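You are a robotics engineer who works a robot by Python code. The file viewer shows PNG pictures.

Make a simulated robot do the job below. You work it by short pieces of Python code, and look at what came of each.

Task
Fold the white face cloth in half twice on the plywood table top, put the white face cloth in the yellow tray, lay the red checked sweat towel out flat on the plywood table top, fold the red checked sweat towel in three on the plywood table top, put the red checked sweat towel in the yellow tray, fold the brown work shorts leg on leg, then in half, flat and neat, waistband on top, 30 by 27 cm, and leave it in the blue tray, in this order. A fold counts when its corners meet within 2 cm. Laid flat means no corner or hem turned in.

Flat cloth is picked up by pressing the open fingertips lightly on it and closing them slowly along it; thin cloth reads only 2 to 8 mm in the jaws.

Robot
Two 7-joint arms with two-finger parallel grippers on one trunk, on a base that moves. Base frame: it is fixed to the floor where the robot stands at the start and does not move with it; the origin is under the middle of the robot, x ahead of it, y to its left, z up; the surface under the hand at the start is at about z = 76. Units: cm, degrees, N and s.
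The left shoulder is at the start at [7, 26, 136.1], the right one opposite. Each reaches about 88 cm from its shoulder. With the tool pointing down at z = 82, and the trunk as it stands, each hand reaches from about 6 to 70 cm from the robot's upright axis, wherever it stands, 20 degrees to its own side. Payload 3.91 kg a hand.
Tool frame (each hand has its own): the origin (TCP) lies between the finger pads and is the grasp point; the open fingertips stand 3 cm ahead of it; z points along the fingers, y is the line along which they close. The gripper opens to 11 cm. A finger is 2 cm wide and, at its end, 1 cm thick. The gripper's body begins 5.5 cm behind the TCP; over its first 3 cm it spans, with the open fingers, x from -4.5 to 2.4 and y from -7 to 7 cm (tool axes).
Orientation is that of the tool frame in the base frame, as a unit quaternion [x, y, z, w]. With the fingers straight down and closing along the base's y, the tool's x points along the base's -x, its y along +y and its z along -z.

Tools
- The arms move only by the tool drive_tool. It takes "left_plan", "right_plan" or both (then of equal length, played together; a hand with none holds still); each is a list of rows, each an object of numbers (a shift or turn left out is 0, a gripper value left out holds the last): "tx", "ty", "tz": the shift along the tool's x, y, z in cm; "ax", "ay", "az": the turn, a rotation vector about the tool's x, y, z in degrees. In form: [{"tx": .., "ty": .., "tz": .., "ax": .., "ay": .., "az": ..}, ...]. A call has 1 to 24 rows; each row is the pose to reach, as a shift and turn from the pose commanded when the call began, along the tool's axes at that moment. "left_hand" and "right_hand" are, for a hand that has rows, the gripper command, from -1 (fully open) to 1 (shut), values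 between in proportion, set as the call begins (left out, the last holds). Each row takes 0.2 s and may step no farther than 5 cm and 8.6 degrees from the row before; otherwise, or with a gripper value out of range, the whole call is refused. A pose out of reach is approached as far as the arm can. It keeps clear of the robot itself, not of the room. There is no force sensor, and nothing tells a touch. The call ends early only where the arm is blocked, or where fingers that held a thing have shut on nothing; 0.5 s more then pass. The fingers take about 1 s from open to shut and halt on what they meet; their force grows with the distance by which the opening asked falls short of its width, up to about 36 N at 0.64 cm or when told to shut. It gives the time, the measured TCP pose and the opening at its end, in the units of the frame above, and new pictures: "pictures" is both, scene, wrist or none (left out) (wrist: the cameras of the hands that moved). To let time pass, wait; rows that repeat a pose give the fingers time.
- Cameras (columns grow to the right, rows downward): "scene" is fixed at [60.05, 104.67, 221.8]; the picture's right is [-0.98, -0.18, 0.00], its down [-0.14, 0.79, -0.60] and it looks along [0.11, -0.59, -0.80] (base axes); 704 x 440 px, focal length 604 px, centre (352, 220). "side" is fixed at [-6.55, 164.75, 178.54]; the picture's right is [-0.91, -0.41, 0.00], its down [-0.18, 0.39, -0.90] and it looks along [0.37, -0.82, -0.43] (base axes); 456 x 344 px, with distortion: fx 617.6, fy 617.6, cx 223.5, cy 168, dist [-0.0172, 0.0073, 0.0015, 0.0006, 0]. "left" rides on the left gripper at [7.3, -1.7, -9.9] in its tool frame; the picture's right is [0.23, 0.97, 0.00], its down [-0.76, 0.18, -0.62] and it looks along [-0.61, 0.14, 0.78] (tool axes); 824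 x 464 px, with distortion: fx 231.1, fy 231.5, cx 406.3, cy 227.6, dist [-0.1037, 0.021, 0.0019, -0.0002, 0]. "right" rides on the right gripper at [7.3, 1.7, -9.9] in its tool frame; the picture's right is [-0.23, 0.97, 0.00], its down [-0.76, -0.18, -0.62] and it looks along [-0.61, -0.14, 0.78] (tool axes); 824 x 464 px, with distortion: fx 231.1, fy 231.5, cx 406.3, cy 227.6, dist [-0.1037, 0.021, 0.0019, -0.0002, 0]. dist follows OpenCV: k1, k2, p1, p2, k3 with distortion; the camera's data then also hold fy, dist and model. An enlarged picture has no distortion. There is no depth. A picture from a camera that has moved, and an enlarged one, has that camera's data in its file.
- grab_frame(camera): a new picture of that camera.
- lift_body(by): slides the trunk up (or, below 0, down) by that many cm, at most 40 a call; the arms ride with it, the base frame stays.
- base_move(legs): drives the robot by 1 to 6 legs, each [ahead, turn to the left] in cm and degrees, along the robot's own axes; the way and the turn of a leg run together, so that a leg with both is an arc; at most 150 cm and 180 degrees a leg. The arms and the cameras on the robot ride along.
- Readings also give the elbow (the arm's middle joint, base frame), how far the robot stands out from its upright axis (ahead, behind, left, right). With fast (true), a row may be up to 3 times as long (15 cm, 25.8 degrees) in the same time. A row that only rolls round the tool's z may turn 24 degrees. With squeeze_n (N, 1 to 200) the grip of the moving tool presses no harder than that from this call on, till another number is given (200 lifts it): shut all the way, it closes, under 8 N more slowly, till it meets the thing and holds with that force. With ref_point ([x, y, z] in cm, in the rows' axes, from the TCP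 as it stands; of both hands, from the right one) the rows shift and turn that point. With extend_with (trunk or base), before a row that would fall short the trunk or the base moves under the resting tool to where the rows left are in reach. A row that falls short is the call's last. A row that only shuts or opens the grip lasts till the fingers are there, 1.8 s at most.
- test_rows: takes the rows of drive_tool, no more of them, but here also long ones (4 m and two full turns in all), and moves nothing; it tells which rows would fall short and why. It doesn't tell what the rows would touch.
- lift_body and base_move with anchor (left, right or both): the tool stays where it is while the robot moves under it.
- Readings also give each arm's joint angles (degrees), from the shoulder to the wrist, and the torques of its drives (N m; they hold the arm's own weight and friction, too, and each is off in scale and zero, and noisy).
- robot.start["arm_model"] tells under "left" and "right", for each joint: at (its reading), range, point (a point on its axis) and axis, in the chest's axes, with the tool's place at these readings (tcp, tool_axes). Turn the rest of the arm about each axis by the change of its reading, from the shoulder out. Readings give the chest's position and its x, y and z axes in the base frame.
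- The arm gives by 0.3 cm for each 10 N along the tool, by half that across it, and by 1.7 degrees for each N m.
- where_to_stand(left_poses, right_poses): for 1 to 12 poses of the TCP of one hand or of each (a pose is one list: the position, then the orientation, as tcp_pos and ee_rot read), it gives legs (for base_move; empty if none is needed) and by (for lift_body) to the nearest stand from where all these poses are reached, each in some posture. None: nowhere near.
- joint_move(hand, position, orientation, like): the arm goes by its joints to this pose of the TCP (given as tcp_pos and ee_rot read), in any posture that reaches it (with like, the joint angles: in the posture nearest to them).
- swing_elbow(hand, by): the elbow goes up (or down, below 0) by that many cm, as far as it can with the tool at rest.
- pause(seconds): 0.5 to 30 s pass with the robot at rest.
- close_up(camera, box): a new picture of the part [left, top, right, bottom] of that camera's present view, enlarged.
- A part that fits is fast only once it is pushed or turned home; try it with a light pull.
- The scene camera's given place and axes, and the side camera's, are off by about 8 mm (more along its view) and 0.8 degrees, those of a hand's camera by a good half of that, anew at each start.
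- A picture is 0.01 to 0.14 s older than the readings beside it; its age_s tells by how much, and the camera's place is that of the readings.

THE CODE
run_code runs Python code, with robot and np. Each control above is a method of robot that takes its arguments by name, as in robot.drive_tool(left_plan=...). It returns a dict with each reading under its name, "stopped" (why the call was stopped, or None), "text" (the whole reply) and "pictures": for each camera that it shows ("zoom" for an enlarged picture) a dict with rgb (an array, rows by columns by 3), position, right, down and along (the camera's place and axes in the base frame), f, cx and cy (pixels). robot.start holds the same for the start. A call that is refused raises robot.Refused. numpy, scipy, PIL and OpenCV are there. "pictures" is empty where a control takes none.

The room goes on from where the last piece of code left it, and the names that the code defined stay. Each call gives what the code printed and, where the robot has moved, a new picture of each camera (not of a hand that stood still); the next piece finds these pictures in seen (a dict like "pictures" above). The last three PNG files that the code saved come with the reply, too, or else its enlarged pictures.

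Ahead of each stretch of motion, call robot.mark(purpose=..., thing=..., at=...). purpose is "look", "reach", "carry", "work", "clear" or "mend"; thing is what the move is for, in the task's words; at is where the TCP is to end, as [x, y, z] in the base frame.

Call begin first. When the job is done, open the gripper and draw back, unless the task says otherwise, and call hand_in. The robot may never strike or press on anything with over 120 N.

Request:
begin()

```text
The code runs in /workdir/runs/start0.
time: 0.0
left_tcp_pos: [52.62, 4.0, 104.77]
left_ee_rot: [0.0, 1.0, 0.0, 0.0]
left_finger_gap: 11.0
left_joint angles: [110.8, -6.5, -139.3, 90.9, -38.0, 19.9, -172.5]
left_joint torques: [21.34, 1.0, 6.68, 1.06, 0.15, 0.53, 0.26]
left_elbow: [42.8, 19.7, 147.2]
right_tcp_pos: [48.63, -40.49, 102.14]
right_ee_rot: [0.0, 1.0, 0.0, 0.0]
right_finger_gap: 11.0
right_joint angles: [111.3, -1.4, 144.8, 105.4, 33.4, 8.6, 172.5]
right_joint torques: [28.67, -0.29, -4.55, -2.05, 0.15, 0.05, 0.23]
right_elbow: [43.2, -26.9, 147.5]
trunk travel left (down, up): [-87.1, 6.9]
robot x, y, heading: [-0.2, 0.32, 0.0]
stands out: [57.0, 28.0, 32.0, 48.0]
chest position: [0.03, -0.02, 136.13]
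chest axes: [[1.0, 0.0, -0.0002], [0.0, 1.0, 0.0001], [0.0002, -0.0001, 1.0]]
at 0 s; pictures: scene, right, left, side
```

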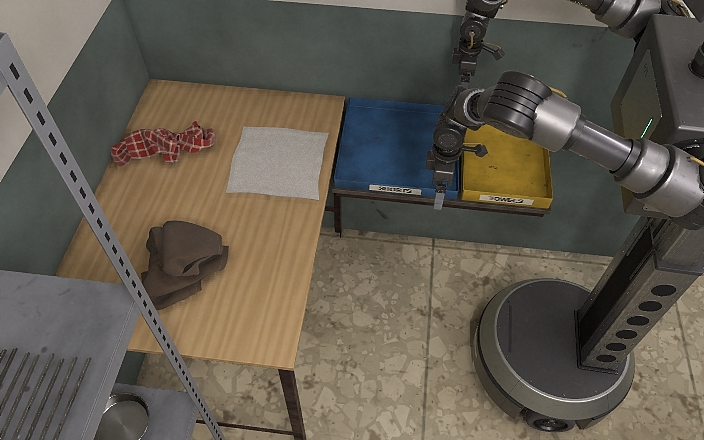

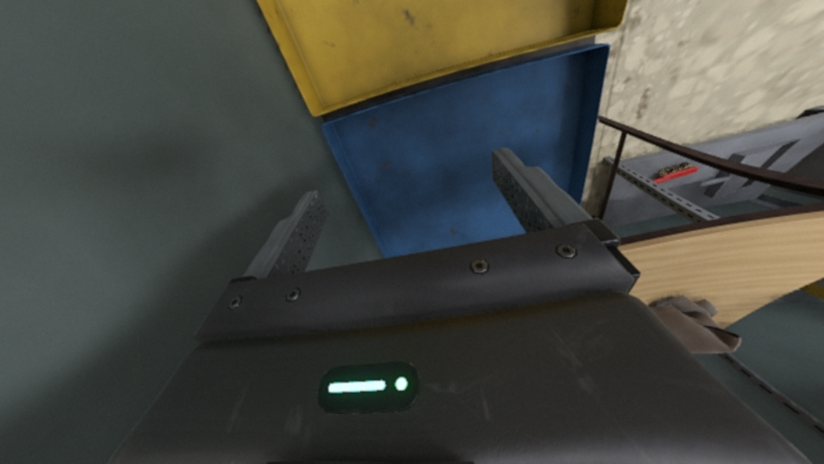

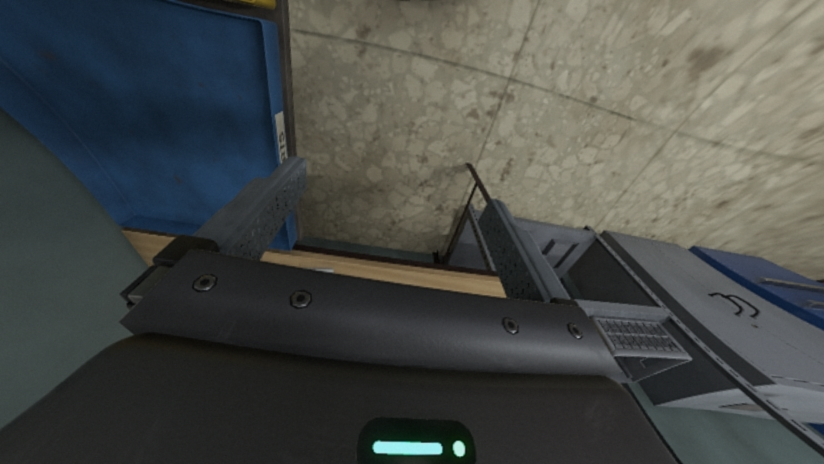

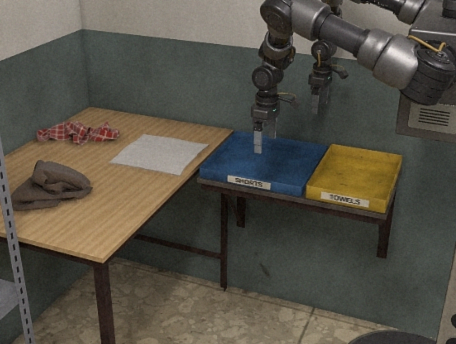

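```python
import numpy as np, cv2, json
from PIL import Image
s=robot.start
print(s.keys())
for k,v in s['pictures'].items():
    print(k,{a:(b if a!='rgb' else b.shape) for a,b in v.items()})
print(s['arm_model'])
print(s['text'])
z=robot.close_up(camera='scene',box=[40,60,360,380])
print(z.keys())
print({a:(b if a!='rgb' else b.shape) for a,b in z['pictures']['zoom'].items()})
z2=robot.close_up(camera='scene',box=[320,70,580,240])
z3=robot.close_up(camera='side',box=[0,90,260,290])
```

```text
dict_keys(['stopped', 'text', 'time', 'left_tcp_pos', 'left_ee_rot', 'left_finger_gap', 'left_joint angles', 'left_joint torques', 'left_elbow', 'right_tcp_pos', 'right_ee_rot', 'right_finger_gap', 'right_joint angles', 'right_joint torques', 'right_elbow', 'trunk travel left (down, up)', 'robot x, y, heading', 'stands out', 'chest position', 'chest axes', 'pictures', 'arm_model'])
scene {'position': array([ 60.05, 104.67, 221.8 ]), 'right': array([-0.9838, -0.1794,  0.    ]), 'down': array([-0.1436,  0.7879, -0.5989]), 'along': array([ 0.1074, -0.5891, -0.8009]), 'f': 604.4, 'cx': 352.0, 'cy': 220.0, 'age_s': 0.057, 'rgb': (440, 704, 3)}
right {'position': array([ 41.34, -38.82, 112.06]), 'right': array([0.2263, 0.9741, 0.0013]), 'down': array([ 0.7603, -0.1775,  0.6248]), 'along': array([ 0.6088, -0.1405, -0.7808]), 'f': 231.1, 'cx': 406.3, 'cy': 227.6, 'fy': 231.5, 'dist': array([-0.1037,  0.021 ,  0.0019, -0.0002,  0.    ]), 'model': 'radial', 'age_s': 0.034, 'rgb': (464, 824, 3)}
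left {'position': array([ 45.17,   2.32, 114.72]), 'right': array([-0.2281,  0.9737, -0.    ]), 'down': array([0.7603, 0.1781, 0.6247]), 'along': array([ 0.6083,  0.1424, -0.7808]), 'f': 231.1, 'cx': 406.3, 'cy': 227.6, 'fy': 231.5, 'dist': array([-0.1037,  0.021 ,  0.0019, -0.0002,  0.    ]), 'model': 'radial', 'age_s': 0.018, 'rgb': (464, 824, 3)}
side {'position': array([ -6.55, 164.75, 178.54]), 'right': array([-0.9118, -0.4107,  0.    ]), 'down': array([-0.1768,  0.3924, -0.9026]), 'along': array([ 0.3707, -0.823 , -0.4304]), 'f': 617.6, 'cx': 223.5, 'cy': 168.0, 'fy': 617.6, 'dist': array([-0.0172,  0.0073,  0.0015,  0.0006,  0.    ]), 'model': 'radial', 'age_s': 0.062, 'rgb': (344, 456, 3)}
{'left': {'at': [110.78, -6.5, -139.31, 90.88, -38.04, 19.94, -172.48], 'range': [[-66.0, 170.0], [-23.0, 147.0], [-147.0, 147.0], [2.0, 144.0], [-84.0, 84.0], [-115.0, 115.0], [-172.0, 172.0]], 'point': [[6.97, 18.8, 0.01], [6.97, 26.03, 0.01], [17.52, 24.75, 4.01], [42.74, 19.74, 11.08], [49.95, 4.37, -5.05], [52.57, 4.02, -12.33], [52.57, 4.02, -17.83]], 'axis': [[0.0, -1.0, 0.0001], [-0.355, 0.0001, 0.9348], [-0.9288, 0.1131, -0.3528], [0.3117, 0.7533, -0.5791], [-0.9318, 0.1231, -0.3414], [0.1309, 0.9914, 0.0001], [-0.0004, 0.0, 1.0]], 'slides': [False, False, False, False, False, False, False], 'tcp': [52.58, 4.02, -31.33], 'tool_axes': [[-1.0, 0.0, -0.0004], [0.0, 1.0, 0.0], [0.0004, 0.0, -1.0]]}, 'right': {'at': [111.3, -1.35, 144.85, 105.35, 33.37, 8.59, 172.47], 'range': [[-66.0, 170.0], [-23.0, 147.0], [-147.0, 147.0], [2.0, 144.0], [-84.0, 84.0], [-115.0, 115.0], [-172.0, 172.0]], 'point': [[6.97, -18.76, 0.01], [6.97, -26.0, 0.01], [17.54, -25.73, 4.14], [43.18, -26.89, 11.41], [47.43, -40.32, -7.29], [48.58, -40.47, -14.95], [48.58, -40.47, -20.45]], 'axis': [[0.0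, -1.0, 0.0001], [0.3634, -0.0001, -0.9316], [0.9314, 0.0236, 0.3633], [0.1913, 0.8173, -0.5435], [0.9801, -0.1296, 0.15], [0.1311, 0.9914, 0.0003], [0.0007, 0.0003, -1.0]], 'slides': [False, False, False, False, False, False, False], 'tcp': [48.59, -40.47, -33.95], 'tool_axes': [[-1.0, -0.0001, -0.0007], [-0.0001, 1.0, 0.0003], [0.0007, 0.0003, -1.0]]}}
time: 0.0
left_tcp_pos: [52.62, 4.0, 104.77]
left_ee_rot: [0.0, 1.0, 0.0, 0.0]
left_finger_gap: 11.0
left_joint angles: [110.8, -6.5, -139.3, 90.9, -38.0, 19.9, -172.5]
left_joint torques: [21.34, 1.0, 6.68, 1.06, 0.15, 0.53, 0.26]
left_elbow: [42.8, 19.7, 147.2]
right_tcp_pos: [48.63, -40.49, 102.14]
right_ee_rot: [0.0, 1.0, 0.0, 0.0]
right_finger_gap: 11.0
right_joint angles: [111.3, -1.4, 144.8, 105.4, 33.4, 8.6, 172.5]
right_joint torques: [28.67, -0.29, -4.55, -2.05, 0.15, 0.05, 0.23]
right_elbow: [43.2, -26.9, 147.5]
trunk travel left (down, up): [-87.1, 6.9]
robot x, y, heading: [-0.2, 0.32, 0.0]
stands out: [57.0, 28.0, 32.0, 48.0]
chest position: [0.03, -0.02, 136.13]
chest axes: [[1.0, 0.0, -0.0002], [0.0, 1.0, 0.0001], [0.0002, -0.0001, 1.0]]
dict_keys(['stopped', 'text', '1.38 times; it has an f, cx and cy of its own', 'pictures'])
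{'position': array([ 60.05, 104.67, 221.8 ]), 'right': array([-0.9838, -0.1794,  0.    ]), 'down': array([-0.1436,  0.7879, -0.5989]), 'along': array([ 0.1074, -0.5891, -0.8009]), 'f': 831.1, 'cx': 484.0, 'cy': 220.0, 'age_s': 0.057, 'rgb': (440, 704, 3)}
at 0 s; pictures: 002_zoom.png, 003_zoom.png, 004_zoom.png
```

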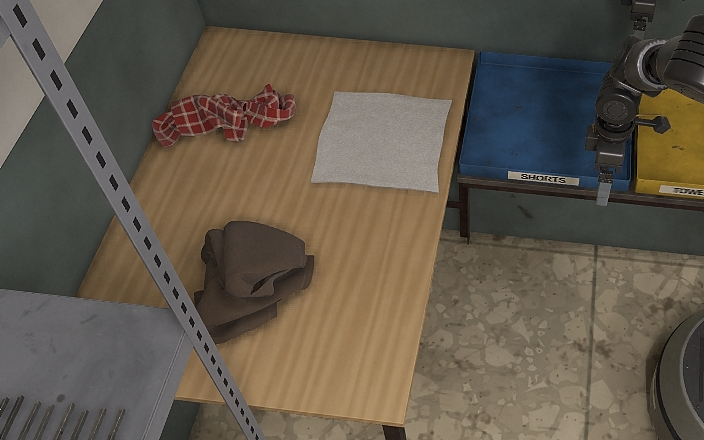

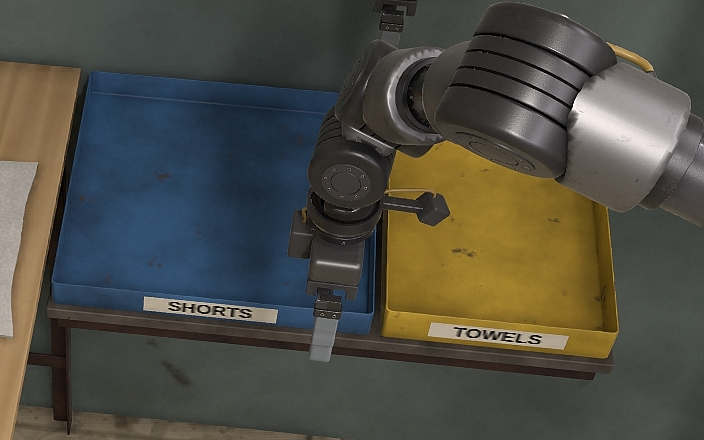

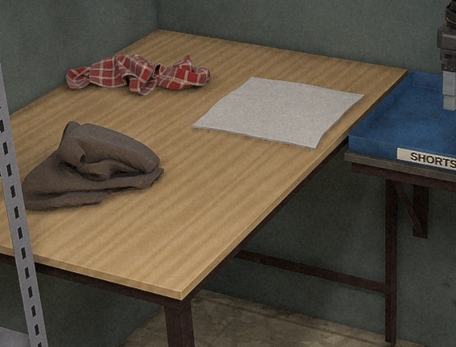

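```python
import os
def K_of(c):
    return np.array([[c['f'],0,c['cx']],[0,c.get('fy',c['f']),c['cy']],[0,0,1.]])
def R_of(c):
    R=np.array([c['right'],c['down'],c['along']],float)
    u,_,vt=np.linalg.svd(R); return u@vt
def proj(c,P):
    P=np.atleast_2d(np.array(P,float))
    q=(P-c['position'])@R_of(c).T
    x=q[:,0]/q[:,2]; y=q[:,1]/q[:,2]
    if 'dist' in c:
        k1,k2,p1,p2,k3=c['dist']; r2=x*x+y*y
        r2c=np.minimum(r2,6.0)
        f=1+k1*r2c+k2*r2c**2+k3*r2c**3
        x,y=x*f+2*p1*x*y+p2*(r2+2*x*x), y*f+p1*(r2+2*y*y)+2*p2*x*y
    uv=np.stack([c['f']*x+c['cx'],c.get('fy',c['f'])*y+c['cy']],1)
    uv[q[:,2]<=0]=-1e4
    return uv
def ray(c,uv):
    uv=np.array(uv,float)
    if 'dist' in c:
        x,y=cv2.undistortPointsIter(uv.reshape(1,1,2),K_of(c),np.array(c['dist']),None,None,(3,100,1e-9))[0,0]
    else:
        x=(uv[0]-c['cx'])/c['f']; y=(uv[1]-c['cy'])/c.get('fy',c['f'])
    d=R_of(c).T@np.array([x,y,1.]); return d/np.linalg.norm(d)
def onz(c,uv,z):
    d=ray(c,uv); t=(z-c['position'][2])/d[2]; return c['position']+t*d
def tri(obs):
    A=np.zeros((3,3)); b=np.zeros(3)
    for c,uv in obs:
        d=ray(c,uv); M=np.eye(3)-np.outer(d,d); A+=M; b+=M@c['position']
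    P=np.linalg.solve(A,b)
    e=[np.linalg.norm(np.cross(P-c['position'],ray(c,uv))) for c,uv in obs]
    return P,e
np.set_printoptions(precision=2,suppress=True,linewidth=160)
S0=robot.start['pictures']
zs=z['pictures']['zoom']; zd=z3['pictures']['zoom']; zt=z2['pictures']['zoom']
pairs={'table near left':((405,424),(182,293)),'table near right':((474,50),(407,69)),'table far right':((207,27),(159,29)),
'c1':((335,92),(251,77)),'c2':((452,100),(364,94)),'c3':((438,192),(315,149)),'c4':((311,182),(192,127))}
for k,(a,b) in pairs.items():
    print(k,tri([(zs,a),(zd,b)]),onz(zs,a,76),onz(zd,b,76))
sd=S0['side']; sc=S0['scene']
for k,a,b in [('blue front left top',(52,281),(199,168)),('blue back left',(90,72),(232,131)),('yellow front right top',(617,332),(387,200)),('yellow front left top',(384,309),(306,184)),('yellow back right',(596,140),(403,153))]:
    print(k,tri([(zt,a),(sd,b)]))
print(proj(sc,[[52.62,9.5+.5,101.77],[52.62,-2,101.77],[48.63,-34.5,99.14]]))
print(proj(sd,[[52.62,9.5+.5,101.77],[52.62,-2,101.77],[48.63,-34.5,99.14]]))
robot.close_up(camera='scene',box=[405,130,495,220])
robot.close_up(camera='side',box=[230,70,350,160])
robot.close_up(camera='scene',box=[95,105,225,185])
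```

```text
table near left (array([83.8 , 47.95, 81.72]), [np.float64(1.0398253385950942), np.float64(1.0398253385951097)]) [85.53 46.42 76.  ] [88.49 40.12 76.  ]
table near right (array([ 88.92, -51.48,  82.27]), [np.float64(2.462126248703929), np.float64(2.4621262487039073)]) [ 92.   -56.12  76.  ] [ 94.09 -69.18  76.  ]
table far right (array([154.99, -44.26,  85.37]), [np.float64(2.5961551723702065), np.float64(2.5961551723702376)]) [163.3  -52.26  76.  ] [169.84 -68.1   76.  ]
c1 (array([118.09, -28.89,  84.12]), [np.float64(2.1237593466108082), np.float64(2.1237593466108082)]) [122.99 -34.89  76.  ] [127.79 -48.09  76.  ]
c2 (array([ 90.78, -32.21,  83.21]), [np.float64(2.1450118245023098), np.float64(2.14501182450232)]) [ 93.94 -37.37  76.  ] [ 97.16 -50.    76.  ]
c3 (array([88.53, -5.02, 82.34]), [np.float64(1.8486392476980353), np.float64(1.8486392476980356)]) [91.18 -8.46 76.  ] [ 93.84 -18.35  76.  ]
c4 (array([115.81,  -1.76,  83.58]), [np.float64(1.7882615032251559), np.float64(1.788261503225166)]) [120.14  -6.13  76.  ] [124.57 -16.89  76.  ]
blue front left top (array([ 85.72, -14.34,  81.85]), [np.float64(1.8540244366743701), np.float64(1.8540244366743948)])
blue back left (array([ 87.89, -49.72,  82.8 ]), [np.float64(1.6647634107218603), np.float64(1.6647634107218594)])
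yellow front right top (array([ 19.43, -19.93,  80.35]), [np.float64(2.0668248524223514), np.float64(2.0668248524223554)])
yellow front left top (array([ 46.57, -17.23,  81.92]), [np.float64(2.1020302703386187), np.float64(2.1020302703386338)])
yellow back right (array([ 21.08, -49.04,  84.27]), [np.float64(3.709294435096088), np.float64(3.709294435096076)])
[[449.16 213.43]
 [453.04 177.59]
 [474.23 103.32]]
[[256.03 161.59]
 [270.19 146.8 ]
 [312.51 122.07]]
at 0 s; pictures: 005_zoom.png, 006_zoom.png, 007_zoom.png
```

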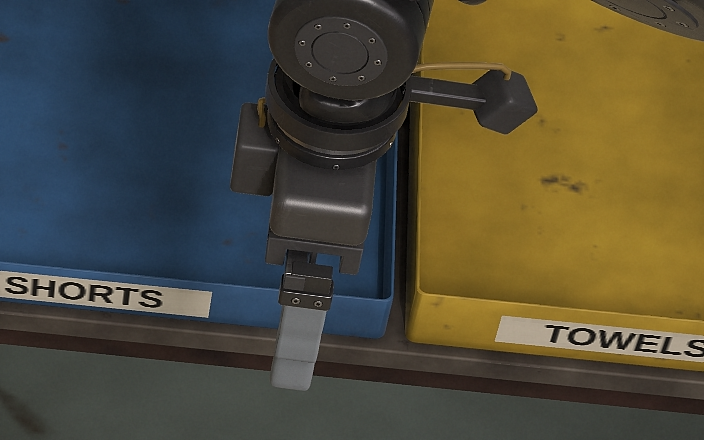

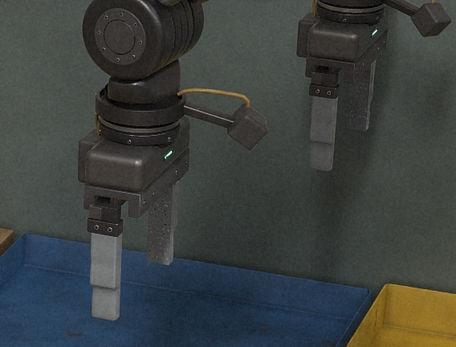

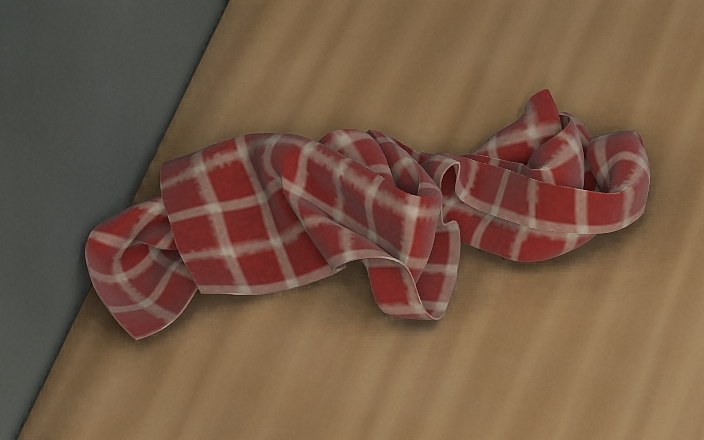

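```python
def zoom(cam,u,v,k=6):
    W,H={'scene':(704,440),'side':(456,344),'left':(824,464),'right':(824,464)}[cam]
    w,h=W/k/2,H/k/2
    u=min(max(u,w),W-w); v=min(max(v,h),H-h)
    return robot.close_up(camera=cam,box=[u-w,v-h,u+w,v+h])['pictures']['zoom']
def patch(cam,u,v,k=6,r=60,sc=2):
    """crop about (u,v) in the plain picture; returns tile and camera for the tile"""
    c=zoom(cam,u,v,k)
    base=S0[cam] if cam in('scene','side') else robot.grab_frame(camera=cam)['pictures'][cam]
    d=ray(base,(u,v)); p=proj(c,base['position']+100*d)[0]
    x0=int(round(p[0]-r)); y0=int(round(p[1]-r))
    M=np.array([[sc,0,-x0*sc+(sc-1)/2],[0,sc,-y0*sc+(sc-1)/2]],float)
    im=cv2.warpAffine(c['rgb'],M,(2*r*sc,2*r*sc),flags=cv2.INTER_CUBIC)
    c2=dict(c); c2['f']=c['f']*sc; c2['cx']=(c['cx']-x0)*sc; c2['cy']=(c['cy']-y0)*sc; c2['rgb']=im; c2['cam']=cam
    if 'fy' in c2: c2['fy']=c['fy']*sc
    return c2
def sheet(tiles,name,ncol=4,gain=1.4):
    h,w=tiles[0]['rgb'].shape[:2]
    nr=(len(tiles)+ncol-1)//ncol
    out=np.zeros((nr*h,ncol*w,3),np.uint8)
    for i,t in enumerate(tiles):
        im=np.clip(t['rgb'].astype(float)*gain,0,255).astype(np.uint8).copy()
        cv2.putText(im,str(i),(4,16),cv2.FONT_HERSHEY_SIMPLEX,0.5,(0,255,0),1)
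        cv2.rectangle(im,(0,0),(w-1,h-1),(0,0,0),1)
        out[(i//ncol)*h:(i//ncol+1)*h,(i%ncol)*w:(i%ncol+1)*w]=im
    Image.fromarray(out).save(name)
ptsS=[(437,208),(294,367),(345,96),(150,79),(243,126),(328,133),(319,200),(226,192),(334,180),(348,98),(552,198),(463,190)]
ptsD=[(258,153),(104,258),(232,129),(91,107),(143,134),(208,144),(180,175),(110,162),(199,168),(233,131),(387,200),(306,184),(314,115),(272,139),(403,153),(331,144)]
TS=[patch('scene',u,v,r=50) for u,v in ptsS]
TD=[patch('side',u,v,r=50) for u,v in ptsD]
sheet(TS,'a.png'); sheet(TD,'b.png')
```

```text
at 0 s; pictures: a.png, b.png
```

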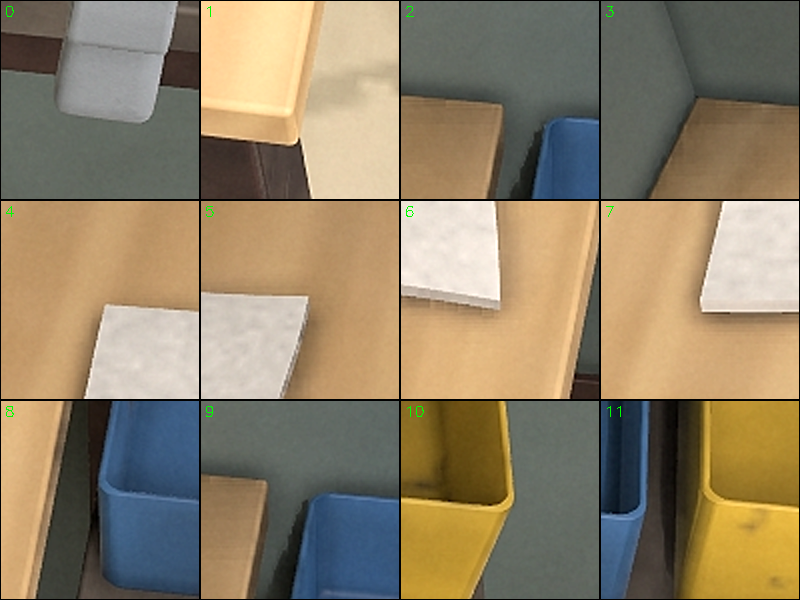

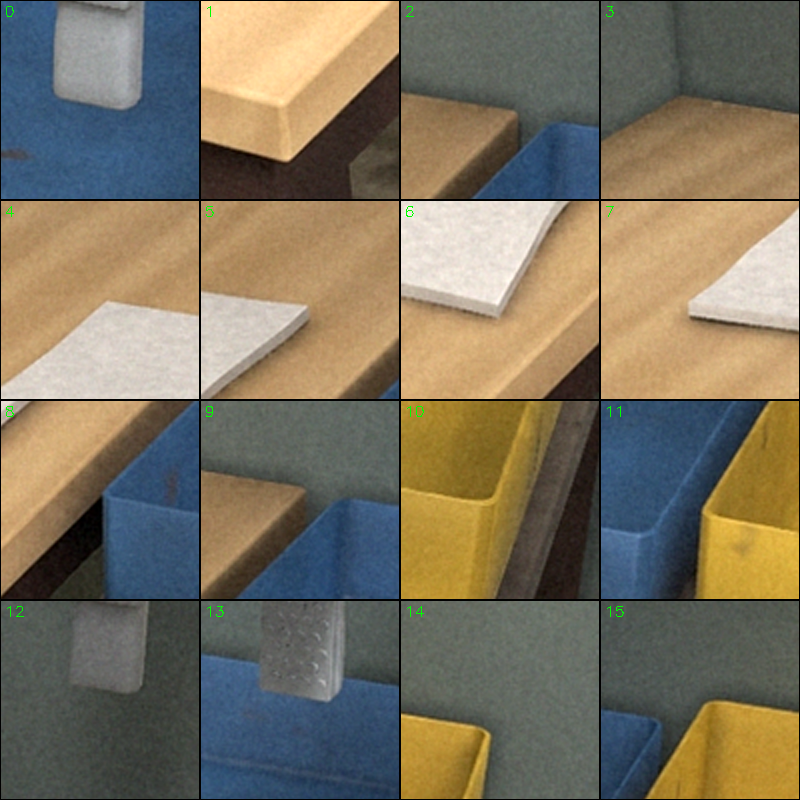

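```python
TR=[patch('right',u,v,k=4,r=50) for u,v in [(322,124),(608,46),(316,115),(621,27),(312,193),(501,151),(600,118),(622,240)]]
TL=[patch('left',u,v,k=4,r=50) for u,v in [(274,20),(295,243),(296,159),(495,202),(272,5),(469,165),(124,226),(295,250)]]
sheet(TR+TL,'a.png',gain=1.8)
```

```text
at 0 s; pictures: a.png
```

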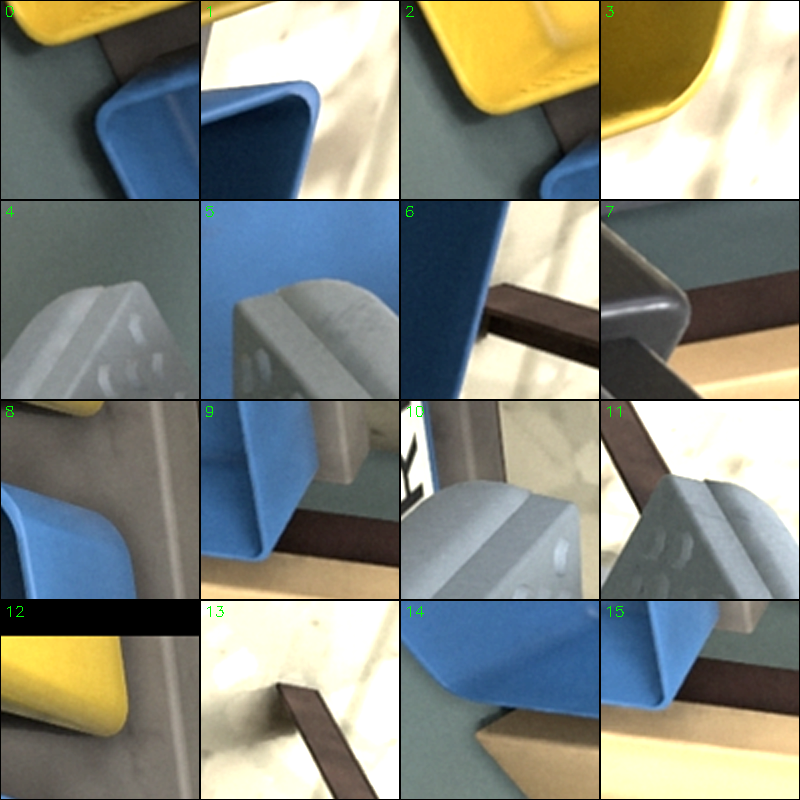

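```python
from scipy.spatial.transform import Rotation as Rot
from scipy.optimize import least_squares
for t in TR: t['cam']='right'
for t in TL: t['cam']='left'
CAL={k:np.zeros(6) for k in('scene','side','left','right')}
def corr(c,cam=None,p=None):
    cam=cam or c['cam']; p=CAL[cam] if p is None else p
    R=R_of(c); R2=Rot.from_rotvec(np.radians(p[:3])).as_matrix()@R
    d=dict(c); d['right'],d['down'],d['along']=R2; d['position']=c['position']+R.T@p[3:]; d['cam']=cam; return d
def toolpt(st,h,p):
    return np.array(st[h+'_tcp_pos'])+Rot.from_quat(st[h+'_ee_rot']).apply(p)
OBS=[] # (cam dict, uv, name or xyz, sigma cm)
def ob(c,uv,n,sg=0.1): OBS.append(({k:v for k,v in c.items() if k!='rgb'},uv,n,sg))
ob(TS[0],(103,120),toolpt(s,'left',[0,6.5,3]),.15)
for i,uv,n in[(1,(95,111),'tNL'),(2,(102,105),'tNR'),(3,(97,98),'tFR'),(4,(105,104),'c1'),(5,(108,96),'c2'),(6,(100,99),'c3'),(7,(101,96),'c4'),(8,(102,90),'bFL'),(9,(113,95),'bBL'),(10,(111,105),'yFR'),(11,(104,100),'yFL'),(11,(42,115),'bFR')]:
    ob(TS[i],uv,n,.1 if n[0]=='c' else .2)
ob(TD[0],(90,104),toolpt(s,'left',[0,6.5,3]),.15); ob(TD[12],(102,89),toolpt(s,'right',[0,6.5,3]),.15); ob(TD[13],(95,95),toolpt(s,'left',[0,-5.5,3]),.15)
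for i,uv,n in[(1,(85,103),'tNL'),(2,(117,112),'tNR'),(3,(81,96),'tFR'),(4,(108,101),'c1'),(5,(108,106),'c2'),(6,(97,104),'c3'),(7,(89,102),'c4'),(8,(106,94),'bFL'),(9,(146,99),'bBL'),(10,(91,100),'yFR'),(11,(104,112),'yFL'),(11,(46,133),'bFR'),(15,(110,102),'yBL'),(15,(58,118),'bBR')]:
    ob(TD[i],uv,n,.1 if n[0]=='c' else .2)
for i,uv,n in[(0,(103,115),'bBR'),(1,(112,88),'bFR'),(2,(87,108),'yBL'),(3,(88,98),'yFL')]: ob(TR[i],uv,n,.2)
ob(TL[1],(61,156),'bFL',.2); ob(TL[6],(79,137),'tNR',.3)
ob(TR[4],(138,83),toolpt(s,'right',[1,-5.5,3]),.1); ob(TR[5],(35,102),toolpt(s,'right',[1,5.5,3]),.1)
ob(TL[2],(177,103),toolpt(s,'left',[1,-5.5,3]),.1); ob(TL[3],(62,76),toolpt(s,'left',[1,5.5,3]),.1)
SAMEZ=[['tNL','tNR','tFR'],['c1','c2','c3','c4'],['bFL','bBL','bFR','bBR'],['yFR','yFL','yBL']]
KNOWNZ={}
PTS={}
def BA(verbose=True):
    cams=['scene','side','left','right']
    names=sorted({o[2] for o in OBS if isinstance(o[2],str)})
    x0=[CAL[k] for k in cams]
    for n in names:
        x0.append(PTS[n] if n in PTS else tri([(corr(o[0]),o[1]) for o in OBS if isinstance(o[2],str) and o[2]==n])[0])
    x0=np.concatenate(x0)
    loc=[R_of(o[0])@ray(o[0],o[1]) for o in OBS]; Rs=[R_of(o[0]) for o in OBS]
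    def res(x,det=False):
        P={n:x[24+3*i:27+3*i] for i,n in enumerate(names)}; r=[]; D=[]
        dR={k:Rot.from_rotvec(np.radians(x[6*i:6*i+3])).as_matrix() for i,k in enumerate(cams)}
        for o,l,R in zip(OBS,loc,Rs):
            k=o[0]['cam']; i=cams.index(k)
            X=P[o[2]] if isinstance(o[2],str) else o[2]
            q=dR[k]@R@(X-o[0]['position']-R.T@x[6*i+3:6*i+6])
            e=q-l*(q@l); r+=list(e/o[3]); D.append(np.linalg.norm(e))
        for i,k in enumerate(cams):
            sg=np.array([.6,.6,.6,.6,.6,1.0])*(1 if i<2 else .55)
            r+=list(x[6*i:6*i+6]/sg)
        for g in SAMEZ:
            g=[n for n in g if n in P]
            m=np.mean([P[n][2] for n in g]); r+=[(P[n][2]-m)/.06 for n in g]
        for n,zz in KNOWNZ.items(): r.append((P[n][2]-zz)/.05)
        return D if det else np.array(r)
    so=least_squares(res,x0,loss='soft_l1',f_scale=2)
    x=so.x; cov=np.linalg.inv(so.jac.T@so.jac); sdv=np.sqrt(np.diag(cov))
    for i,k in enumerate(cams): CAL[k]=x[6*i:6*i+6]; print(k,CAL[k],sdv[6*i:6*i+6])
    for i,n in enumerate(names):
        PTS[n]=x[24+3*i:27+3*i]
        if verbose: print(n,PTS[n],sdv[24+3*i:27+3*i])
    print([(o[0]['cam'],o[2] if isinstance(o[2],str) else 'K',round(float(d),2)) for o,d in zip(OBS,res(x,True)) if d>0.15])
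BA()
```

```text
scene [ 0.35 -0.94 -0.5   0.2   0.21 -0.9 ] [0.17 0.18 0.25 0.5  0.49 0.71]
side [ 0.8   0.13  0.39 -0.01  0.17  0.42] [0.11 0.12 0.2  0.43 0.38 0.73]
left [ 0.01 -0.16  0.05  0.31 -0.09  0.97] [0.27 0.24 0.24 0.1  0.1  0.17]
right [ 0.19  0.04 -0.34  0.15  0.37  0.36] [0.3  0.29 0.28 0.11 0.11 0.17]
bBL [ 85.17 -50.28  79.92] [0.28 0.45 0.2 ]
bBR [ 47.27 -51.61  79.93] [0.19 0.28 0.19]
bFL [ 83.68 -13.27  79.92] [0.24 0.27 0.19]
bFR [ 45.71 -14.84  79.92] [0.16 0.24 0.19]
c1 [117.08 -29.98  80.54] [0.39 0.5  0.28]
c2 [ 88.96 -31.88  80.54] [0.25 0.41 0.28]
c3 [86.63 -3.89 80.54] [0.24 0.33 0.27]
c4 [114.86  -2.27  80.55] [0.38 0.41 0.28]
tFR [156.13 -47.71  79.93] [0.68 0.82 0.35]
tNL [82.6  48.79 79.93] [0.32 0.35 0.34]
tNR [ 86.7  -50.56  79.93] [0.31 0.57 0.34]
yBL [ 45.65 -51.7   80.87] [0.18 0.29 0.21]
yFL [ 44.17 -14.89  80.87] [0.16 0.24 0.2 ]
yFR [ 17.6  -16.07  80.88] [0.21 0.38 0.21]
[]
at 0 s; pictures: none, as the robot has not moved
```

```python
ZT=79.9
def czoom(cam,u,v,k):
    c=zoom(cam,u,v,k); c['cam']=cam; return corr(c)
def frame(cam):
    c=robot.grab_frame(camera=cam)['pictures'][cam]; c['cam']=cam; return corr(c)
def ortho(x0,x1,y0,y1,z=None,res=8,cam='scene',k=3,name='o.png',grid=5,gain=1.25,pics=None,marks=None):
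    """top-down: image up = +x, image left = +y"""
    z=ZT if z is None else z
    H=int((x1-x0)*res); W=int((y1-y0)*res)
    yy=y1-(np.arange(W)+.5)/res; xx=x1-(np.arange(H)+.5)/res
    Y,X=np.meshgrid(yy,xx); P=np.stack([X.ravel(),Y.ravel(),np.full(X.size,z)],1)
    out=np.zeros((H*W,3),np.uint8)
    if pics is None:
        b=frame(cam); uv=proj(b,P); h,w=b['rgb'].shape[:2]
        ok=(uv[:,0]>0)&(uv[:,0]<w)&(uv[:,1]>0)&(uv[:,1]<h)
        lo=uv[ok].min(0); hi=uv[ok].max(0); tw,th=w/k*.9,h/k*.9
        nu=int(np.ceil((hi[0]-lo[0])/tw)); nv=int(np.ceil((hi[1]-lo[1])/th))
        pics=[b]+[czoom(cam,lo[0]+(i+.5)*(hi[0]-lo[0])/nu,lo[1]+(j+.5)*(hi[1]-lo[1])/nv,k) for i in range(nu) for j in range(nv)]
    for c in pics:
        uv=proj(c,P).astype(np.float32); h,w=c['rgb'].shape[:2]
        ok=(uv[:,0]>2)&(uv[:,0]<w-2)&(uv[:,1]>2)&(uv[:,1]<h-2)
        im=cv2.remap(c['rgb'],uv[:,0].reshape(H,W)-.5,uv[:,1].reshape(H,W)-.5,cv2.INTER_LINEAR).reshape(-1,3)
        out[ok]=im[ok]
    raw=out.reshape(H,W,3); im=np.clip(255*(raw/255.)**(1/gain),0,255).astype(np.uint8).copy()
    if grid:
        ov=im.copy()
        for x in np.arange(np.ceil(x0/grid)*grid,x1,grid):
            r=int((x1-x)*res); cv2.line(ov,(0,r),(W,r),(0,255,255),1)
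        for y in np.arange(np.ceil(y0/grid)*grid,y1,grid):
            r=int((y1-y)*res); cv2.line(ov,(r,0),(r,H),(0,255,255),1)
        im=cv2.addWeighted(ov,.22,im,.78,0)
        for x in np.arange(np.ceil(x0/grid)*grid,x1,grid): cv2.putText(im,'%d'%x,(2,int((x1-x)*res)+4),0,.4,(255,255,0),1)
        for y in np.arange(np.ceil(y0/grid)*grid,y1,grid): cv2.putText(im,'%d'%y,(int((y1-y)*res)-10,H-4),0,.4,(255,255,0),1)
    for m in (marks or []):
        cv2.circle(im,(int((y1-m[1])*res),int((x1-m[0])*res)),3,(0,255,0),-1)
    if name: Image.fromarray(im).save(name)
    return dict(raw=raw,x1=x1,y1=y1,res=res,z=z,pics=pics)
def o2w(o,u,v): return np.array([o['x1']-(v+.5)/o['res'],o['y1']-(u+.5)/o['res']])
O=ortho(78,162,-56,54,res=9)
c=czoom('scene',185,262,4.5); Image.fromarray(np.clip(255*(c['rgb']/255.)**.65,0,255).astype(np.uint8)).save('a.png')
c=czoom('side',50,186,4.5); Image.fromarray(np.clip(255*(c['rgb']/255.)**.65,0,255).astype(np.uint8)).save('b.png')
```

```text
at 0 s; pictures: o.png, a.png, b.png
```

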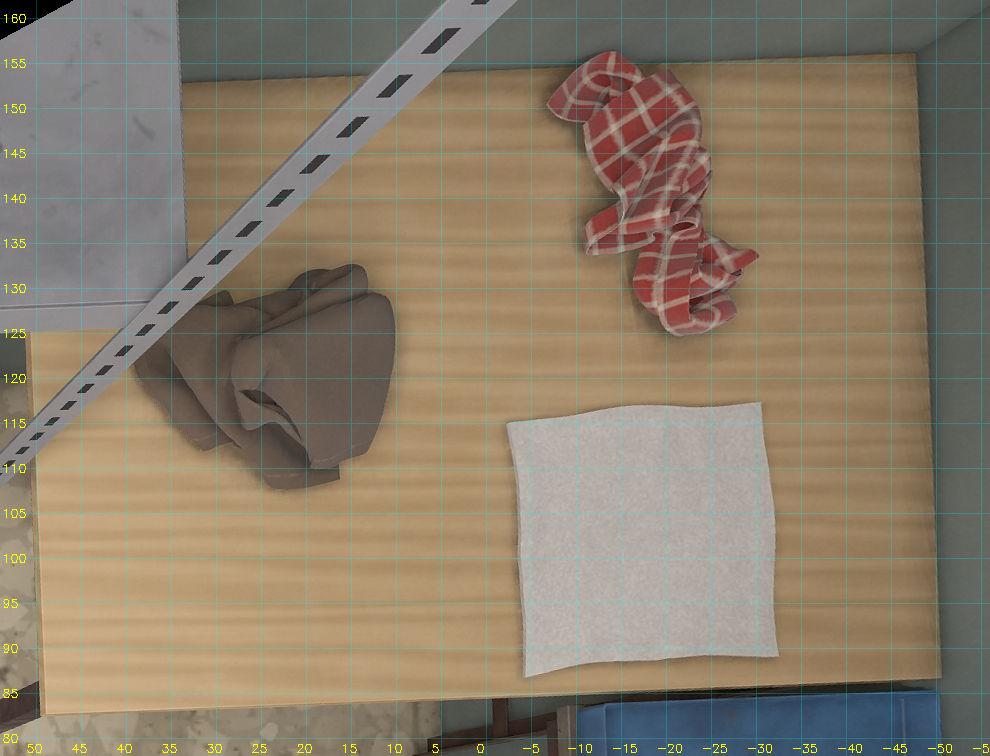

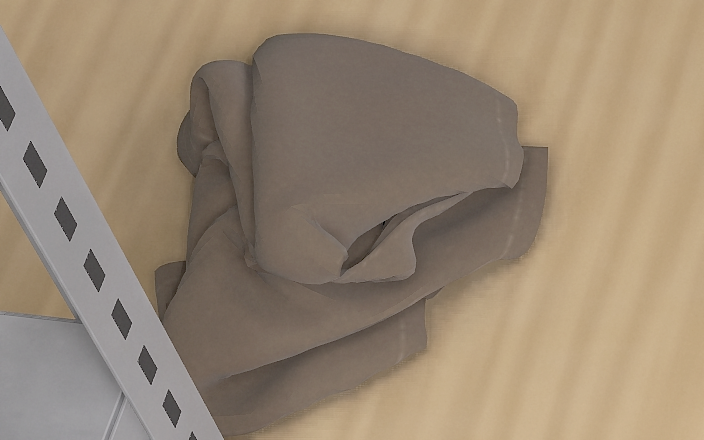

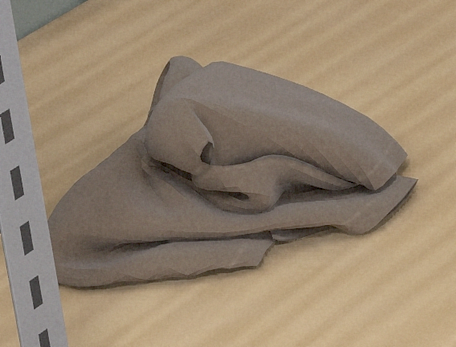

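```python
sc=frame('scene'); sd=frame('side')
# rack post: intersect vertical planes
def vplane(c,a,b):
    n=np.cross(ray(c,a),ray(c,b)); return n/np.linalg.norm(n),c['position']
n1,p1=vplane(sc,(5,45),(222,435)); n2,p2=vplane(sd,(2,160),(29,335))
for zz in(50,100,150): print('post',np.linalg.solve([n1,n2,[0,0,1]],[n1@p1,n2@p2,zz]))
for zz in (20,25,30): print('base top centre/col',onz(sc,(555,340),zz),onz(sc,(580,365),zz),onz(sc,(622,372),zz),onz(sc,(577,312),zz))
print('chest',tri([(sc,(624,211)),(sd,(396,131))]))
print('shelf', onz(sc,(333,193),75),onz(sc,(548,214),75))
def pose(yaw=0,tilt=0,tdir=0):
    """yaw: turn about +z from the start orientation (camera to -x). tilt: the hand's body leans by tilt toward azimuth tdir"""
    R=Rot.from_euler('z',yaw,degrees=True)*Rot.from_quat([0,1,0,0])
    ax=np.array([-np.sin(np.radians(tdir)),np.cos(np.radians(tdir)),0])
    return Rot.from_rotvec(ax*np.radians(tilt))*R
def PQ(p,R): return [float(v) for v in p]+[float(v) for v in R.as_quat()]
r=robot.where_to_stand(left_poses=[PQ([113,-4,83],pose(93.5)),PQ([90,-5,83],pose(93.5,40,183.5))],right_poses=[PQ([115,-28,83],pose(93.5)),PQ([92,-30,83],pose(93.5,40,183.5))])
print(r['text'])
c=czoom('scene',600,300,1.6); Image.fromarray(np.clip(255*(c['rgb']/255.)**.65,0,255).astype(np.uint8)).save('a.png')
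```

```text
post [84.04 78.96 50.  ]
post [106.32  56.33 100.  ]
post [128.59  33.71 150.  ]
base top centre/col [ 0.77 -1.28 20.  ] [-7.67  7.05 20.  ] [-22.15   7.25  20.  ] [ -7.79 -14.28  20.  ]
base top centre/col [ 2.23  1.36 25.  ] [-6.    9.48 25.  ] [-20.13   9.67  25.  ] [ -6.12 -11.33  25.  ]
base top centre/col [ 3.69  3.99 30.  ] [-4.34 11.9  30.  ] [-18.11  12.09  30.  ] [-4.45 -8.37 30.  ]
chest (array([ 13.34,  16.8 , 118.25]), [np.float64(0.15569893504955376), np.float64(0.15569893504952775)])
shelf [ 83.88 -11.63  75.  ] [ 17.47 -14.64  75.  ]
legs: [[75.0, 0.0]]
by: 0.0
at 0 s; pictures: scene, side, a.png
```

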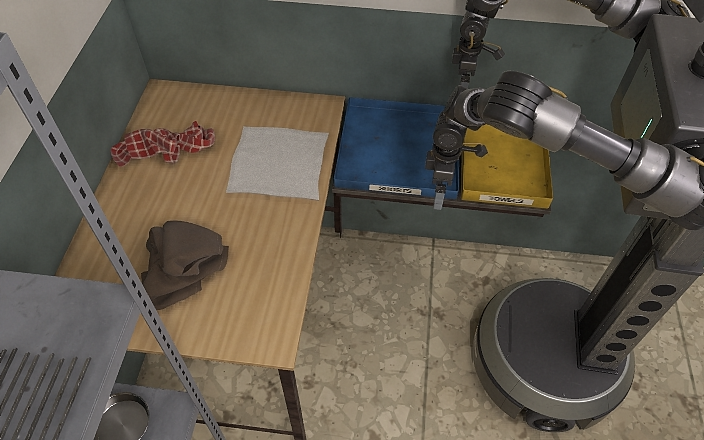

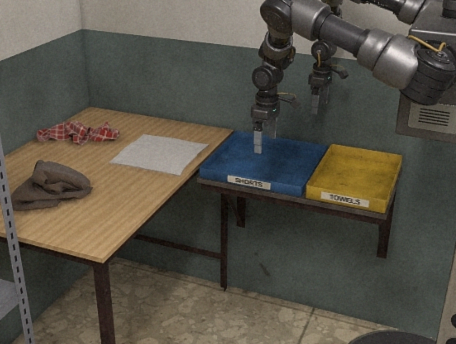

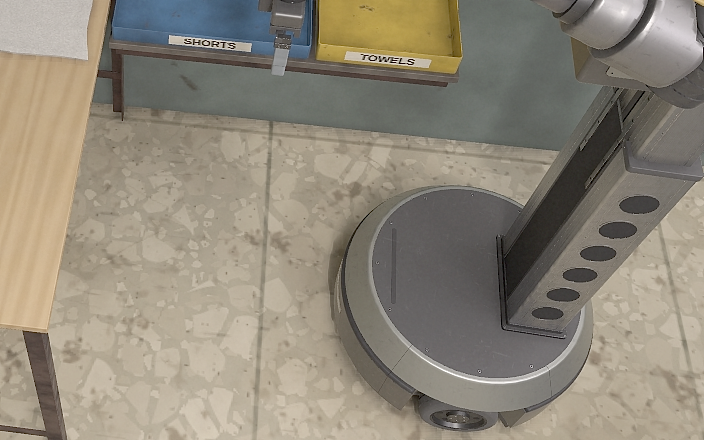

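```python
from scipy.spatial.transform import Slerp
ST=dict(robot.start)
CMD={}
def sync(r=None,hands=('left','right')):
    r=r or ST
    for h in hands: CMD[h]=(np.array(r[h+'_tcp_pos'],float),Rot.from_quat(r[h+'_ee_rot']))
sync()
def row(base,p,R):
    p0,R0=base; t=R0.inv().apply(np.array(p,float)-p0); a=np.degrees((R0.inv()*R).as_rotvec())
    return dict(tx=float(t[0]),ty=float(t[1]),tz=float(t[2]),ax=float(a[0]),ay=float(a[1]),az=float(a[2]))
def tip2tcp(tip,R): return np.array(tip,float)-R.apply([0,0,3])
def gcmd(gap): return float(np.clip(1-2*gap/11,-1,1))
def hypo(p,R,b):
    """pose as it would be seen from the present stand if the robot stood at b=(x,y,heading,lift)"""
    cp=np.array(ST['chest position']); ax=np.array(ST['chest axes']); h0=np.degrees(np.arctan2(ax[0][1],ax[0][0]))
    Rz=Rot.from_euler('z',h0-b[2],degrees=True)
    q=Rz.apply(np.array(p,float)-[b[0],b[1],0])+[cp[0],cp[1],-b[3]]
    return q,Rz*R
def test(L=None,Rr=None,b=None):
    kw={}
    for h,W in(('left',L),('right',Rr)):
        if W: kw[h+'_plan']=[row(CMD[h],*(hypo(p,R,b) if b else (p,R))) for p,R in W]
    return robot.test_rows(**kw)['text']
def P0(yaw,t,d,tip): R=pose(yaw,t,d); return tip2tcp(tip,R),R
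for b in[(58,4,2,-8),(64,4,2,0),(62,4,2,-8)]:
    L=[P0(93.5,0,0,[112.7,-4,90]),P0(93.5,0,0,[112.7,-4,80]),P0(93.5,20,183.5,[102,-5,91]),P0(93.5,42,183.5,[91,-5.5,82])]
    Rr=[P0(93.5,0,0,[114.7,-28.5,90]),P0(93.5,0,0,[114.7,-28.5,80]),P0(93.5,20,183.5,[104,-29,91]),P0(93.5,42,183.5,[93,-30,82])]
    print(b,test(L,Rr,b))
```

```text
(58, 4, 2, -8) left hand would fall short: row 2, 4 (row 2: joint 2 at its end (1 is at the shoulder); short by 6.9 cm and 0.0 degrees; another posture of the arm reaches the last pose; with extend_with the robot looks for a place from which the rows are in reach)
right hand would fall short: row 4 (row 4: joint 3, 5 at its end (1 is at the shoulder); short by 7.4 cm and 11.0 degrees; another posture of the arm reaches the last pose; with extend_with the robot looks for a place from which the rows are in reach)
(64, 4, 2, 0) left hand would fall short: row 2, 4 (row 2: the arm would meet the robot's body; short by 3.0 cm and 0.0 degrees; no clear posture reaches the last pose from here; it does with the base -10.0 cm ahead and 0.0 to the left; it does with the tool turned by [-11.0, 0.0, -10.0] degrees about the base axes; with extend_with the robot looks for a place from which the rows are in reach)
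right hand would fall short: row 4 (row 4: joint 3, 5 at its end (1 is at the shoulder); short by 10.3 cm and 16.0 degrees; another posture of the arm reaches the last pose; with extend_with the robot looks for a place from which the rows are in reach)
(62, 4, 2, -8) left hand would fall short: row 4 (row 4: joint 2, 5 at its end (1 is at the shoulder); short by 14.9 cm and 23.0 degrees; another posture of the arm reaches the last pose; with extend_with the robot looks for a place from which the rows are in reach)
right hand would fall short: row 4 (row 4: joint 3, 4, 5 at its end (1 is at the shoulder); short by 9.7 cm and 15.0 degrees; another posture of the arm reaches the last pose; with extend_with the robot looks for a place from which the rows are in reach)
at 0 s; pictures: scene, side
```

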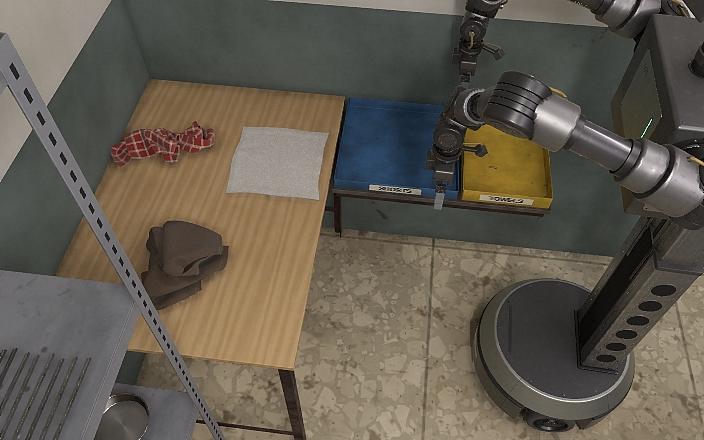

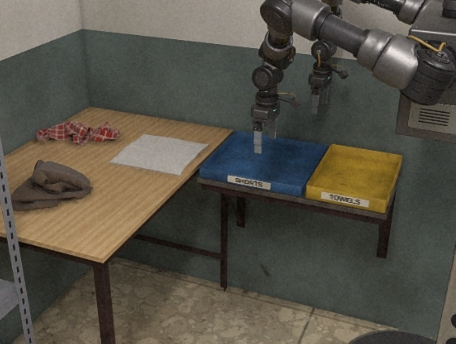

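```python
AM=robot.start['arm_model']
def skew(a): return np.array([[0,-a[2],a[1]],[a[2],0,-a[0]],[-a[1],a[0],0]])
MOD={}
for h in AM:
    m=AM[h]; ax=np.array(m['axis']); ax/=np.linalg.norm(ax,axis=1)[:,None]
    MOD[h]=dict(at=np.array(m['at']),ax=ax,pt=np.array(m['point']),K=[skew(a) for a in ax],rng=np.array(m['range']),tcp=np.array(m['tcp']),R=np.array(m['tool_axes']).T)
def fk(h,q):
    m=MOD[h]; R=np.eye(3); t=np.zeros(3); A=[];P=[]
    for i in range(7):
        A.append(R@m['ax'][i]); P.append(R@m['pt'][i]+t)
        th=np.radians(q[i]-m['at'][i]); K=m['K'][i]; Ri=np.eye(3)+np.sin(th)*K+(1-np.cos(th))*K@K
        t=R@(m['pt'][i]-Ri@m['pt'][i])+t; R=R@Ri
    return R@m['tcp']+t,R@m['R'],np.array(A),np.array(P)
def ik(h,p,R,q0,it=60,cen=0.0):
    m=MOD[h]; q=np.array(q0,float); Rm=R.as_matrix(); lo,hi=m['rng'].T
    for k in range(it):
        pp,RR,A,P=fk(h,q)
        e=np.r_[p-pp,20*cv2.Rodrigues(Rm@RR.T)[0].ravel()]
        if np.linalg.norm(e)<.05 and (cen==0 or k>15): break
        J=np.vstack([np.cross(A,pp-P).T,20*A.T])
        w=np.ones(7)
        for _ in range(2):
            Jw=J*w; Ji=Jw.T@np.linalg.inv(Jw@Jw.T+2*np.eye(6)); dq=Ji@e*w
            bad=((q<=lo+.01)&(dq<0))|((q>=hi-.01)&(dq>0))
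            if not bad.any(): break
            w[bad]=0
        if cen and k<15:
            u=(q-(lo+hi)/2)/((hi-lo)/2); g=-cen*u**5; dq+=(g-Ji@(Jw@g))*w
        dq=np.degrees(dq); dq*=min(1,20/max(np.abs(dq).max(),1e-9)); q=np.clip(q+dq,lo,hi)
    return q,np.linalg.norm(e)
def tochest(p,R,b):
    Rz=Rot.from_euler('z',-b[2],degrees=True)
    return Rz.apply(np.array(p,float)-[b[0],b[1],136.13+b[3]]),Rz*R
rng=np.random.default_rng(0)
def postures(h,p,R,b,n=40):
    pc,Rc=tochest(p,R,b); out=[]; lo,hi=MOD[h]['rng'].T
    for i in range(n):
        q,e=ik(h,pc,Rc,lo+(hi-lo)*rng.random(7))
        if e<.1: out.append(q)
    out.sort(key=lambda q:q[2]); res=[]
    for q in out:
        if not res or np.abs(q-res[-1]).max()>12: res.append(q)
    return res
b=(52,2,0,-5)
for h,tips in(('left',[([112.7,-4,80],0),([91,-5.5,82],42)]),('right',[([114.7,-28.5,80],0),([93,-30,82],42)])):
    for tip,t in tips:
        print(h,tip,t)
        for q in postures(h,*P0(93.5,t,183.5,tip),b): print('  ',q.round(0),fk(h,q)[3][3].round(0))
import itertools
for x,y,hd,lz in itertools.product([46,52],[1],[0,-15],[0,-10,-20]):
    b=(x,y,hd,lz)
    L=[P0(93.5,0,0,[112.7,-4,90]),P0(93.5,0,0,[112.7,-4,80]),P0(93.5,20,183.5,[102,-5,91]),P0(93.5,42,183.5,[91,-5.5,82])]
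    Rr=[P0(93.5,0,0,[114.7,-28.5,90]),P0(93.5,0,0,[114.7,-28.5,80]),P0(93.5,20,183.5,[104,-29,91]),P0(93.5,42,183.5,[93,-30,82])]
    print(b,[l[:130] for l in test(L,Rr,b).split('\n')])
```

```text
left [112.7, -4, 80] 0
left [91, -5.5, 82] 42
   [  47.   -8. -123.   94.   49. -103.  168.] [ 33.  19. -26.]
   [  25.   -9.  -70.   87.  -84. -110. -114.] [ 23.  17. -33.]
   [ -5. -22. -61.  88.  82. -38.  65.] [  6.   9. -34.]
right [114.7, -28.5, 80] 0
   [  85.   14. -147.   55.  -35.   25.   53.] [ 44. -34.  -6.]
   [ 69.  19. -89.  36. -70.  -7.  12.] [ 41. -35. -13.]
   [ 64.  18. -68.  31. -74. -23.   1.] [ 41. -35. -15.]
   [ 61.  18. -53.  29. -75. -35.  -5.] [ 40. -35. -16.]
   [  41.   -1.   -2.   49.   51.  -91. -142.] [ 34. -25. -26.]
   [  38.    1.   -1.   56.   29.  -94. -122.] [ 33. -27. -28.]
   [  43.   -2.   -1.   47.   55.  -89. -147.] [ 35. -25. -26.]
   [  36.    2.    1.   58.   12.  -95. -108.] [ 32. -28. -29.]
   [  46.   -4.    4.   42.   63.  -84. -157.] [ 36. -24. -24.]
   [ 41.   7.   8.  49. -52. -90. -53.] [ 34. -31. -26.]
   [  48.   -5.    9.   39.   67.  -79. -163.] [ 37. -23. -23.]
   [ 60.  -9.  51.  30.  76. -41. 172.] [ 41. -22. -17.]
   [ 68. -10.  83.  33.  72. -14. 157.] [ 42. -22. -14.]
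   [ 75. -10. 112.  42.  62.   7. 139.] [ 43. -22. -11.]
   [ 84.  -6. 145.  54.  38.  24. 114.] [ 44. -24.  -7.]
right [93, -30, 82] 42
   [  61.   52. -145.  122.   55.  -58.  -20.] [ 28. -55. -14.]
   [  52.   57. -130.  122.   47.  -57.  -23.] [ 24. -56. -16.]
   [  37.   60. -108.  123.   38.  -56.  -27.] [ 19. -57. -17.]
   [ 21.  61. -86. 123.  30. -55. -31.] [ 15. -58. -19.]
   [ 12.  60. -73. 123.  26. -54. -33.] [ 12. -57. -21.]
   [-13.  49. -34. 123.   6. -54. -42.] [  4. -53. -26.]
   [-21.  35. -13. 123.  -9. -54. -49.] [ -1. -47. -31.]
   [-22.  12.  12. 123. -33. -55. -59.] [ -4. -34. -35.]
   [-17.  -2.  27. 122. -48. -57. -66.] [ -2. -26. -37.]
   [170. 129. 141. 123.  10. -54. -40.] [  5. -54. -25.]
(46, 1, 0, 0) ['left hand would fall short: row 1, 2, 3 (row 1: joint 2, 3 at its end (1 is at the shoulder); short by 6.0 cm and 27.0 degrees; an', 'right hand would fall short: row 2 (row 2: joint 3 at its end (1 is at the shoulder); short by 8.8 cm and 0.0 degrees; another pos']
(46, 1, 0, -10) ['left hand would fall short: row 1, 2, 3, 4 (row 1: joint 2, 3 at its end (1 is at the shoulder); short by 3.6 cm and 19.0 degrees;']
(46, 1, 0, -20) ['left hand would fall short: row 1, 2, 3, 4 (row 1: joint 2, 3 at its end (1 is at the shoulder); short by 3.0 cm and 14.0 degrees;', "right hand would fall short: row 3 (row 3: the arm would meet the robot's body; short by 2.0 cm and 2.0 degrees; another posture o"]
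(46, 1, -15, 0) ['left hand would fall short: row 2 (row 2: joint 3 at its end (1 is at the shoulder); short by 5.5 cm and 0.0 degrees; another post', 'right hand would fall short: row 1, 2, 3, 4 (row 1: joint 3 at its end (1 is at the shoulder); short by 8.0 cm and 21.0 degrees; a']
(46, 1, -15, -10) ['left hand would fall short: row 4 (row 4: joint 2, 5 at its end (1 is at the shoulder); short by 0.8 cm and 1.0 degrees; another p', 'right hand would fall short: row 1, 2, 3, 4 (row 1: joint 3 at its end (1 is at the shoulder); short by 6.0 cm and 16.0 degrees; a']
(46, 1, -15, -20) ['left hand would fall short: row 4 (row 4: joint 2, 5 at its end (1 is at the shoulder); short by 0.8 cm and 1.0 degrees; the last ', 'right hand would fall short: row 1, 2, 3, 4 (row 1: joint 3 at its end (1 is at the shoulder); short by 6.1 cm and 16.0 degrees; a']
(52, 1, 0, 0) ['left hand would fall short: row 1, 2, 3, 4 (row 1: joint 2, 3 at its end (1 is at the shoulder); short by 1.6 cm and 8.0 degrees; ']
(52, 1, 0, -10) ['left hand would fall short: row 2, 4 (row 2: joint 2 at its end (1 is at the shoulder); short by 6.7 cm and 0.0 degrees; another p', 'right hand would fall short: row 4 (row 4: joint 3, 5 at its end (1 is at the shoulder); short by 3.3 cm and 5.0 degrees; another ']
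(52, 1, 0, -20) ['left hand would fall short: row 4 (row 4: joint 2, 5 at its end (1 is at the shoulder); short by 6.3 cm and 10.0 degrees; the last', 'right hand would fall short: row 4 (row 4: joint 3, 4 at its end (1 is at the shoulder); short by 4.9 cm and 7.0 degrees; the last']
(52, 1, -15, 0) ['left hand would fall short: row 4 (row 4: joint 2, 5 at its end (1 is at the shoulder); short by 2.8 cm and 4.0 degrees; another p', 'right hand would fall short: row 1, 2, 3, 4 (row 1: joint 3 at its end (1 is at the shoulder); short by 0.7 cm and 2.0 degrees; an']
(52, 1, -15, -10) ['left hand would fall short: row 4 (row 4: joint 2, 5 at its end (1 is at the shoulder); short by 4.4 cm and 7.0 degrees; the last ', 'right hand would fall short: row 2, 3, 4 (row 2: joint 3 at its end (1 is at the shoulder); short by 1.3 cm and 0.0 degrees; anoth']
(52, 1, -15, -20) ['left hand would fall short: row 4 (row 4: joint 2, 5 at its end (1 is at the shoulder); short by 4.0 cm and 6.0 degrees; the last ', 'right hand would fall short: row 3, 4 (row 3: joint 2, 3 at its end (1 is at the shoulder); short by 13.0 cm and 19.0 degrees; ano']
at 0 s; pictures: scene, side
```

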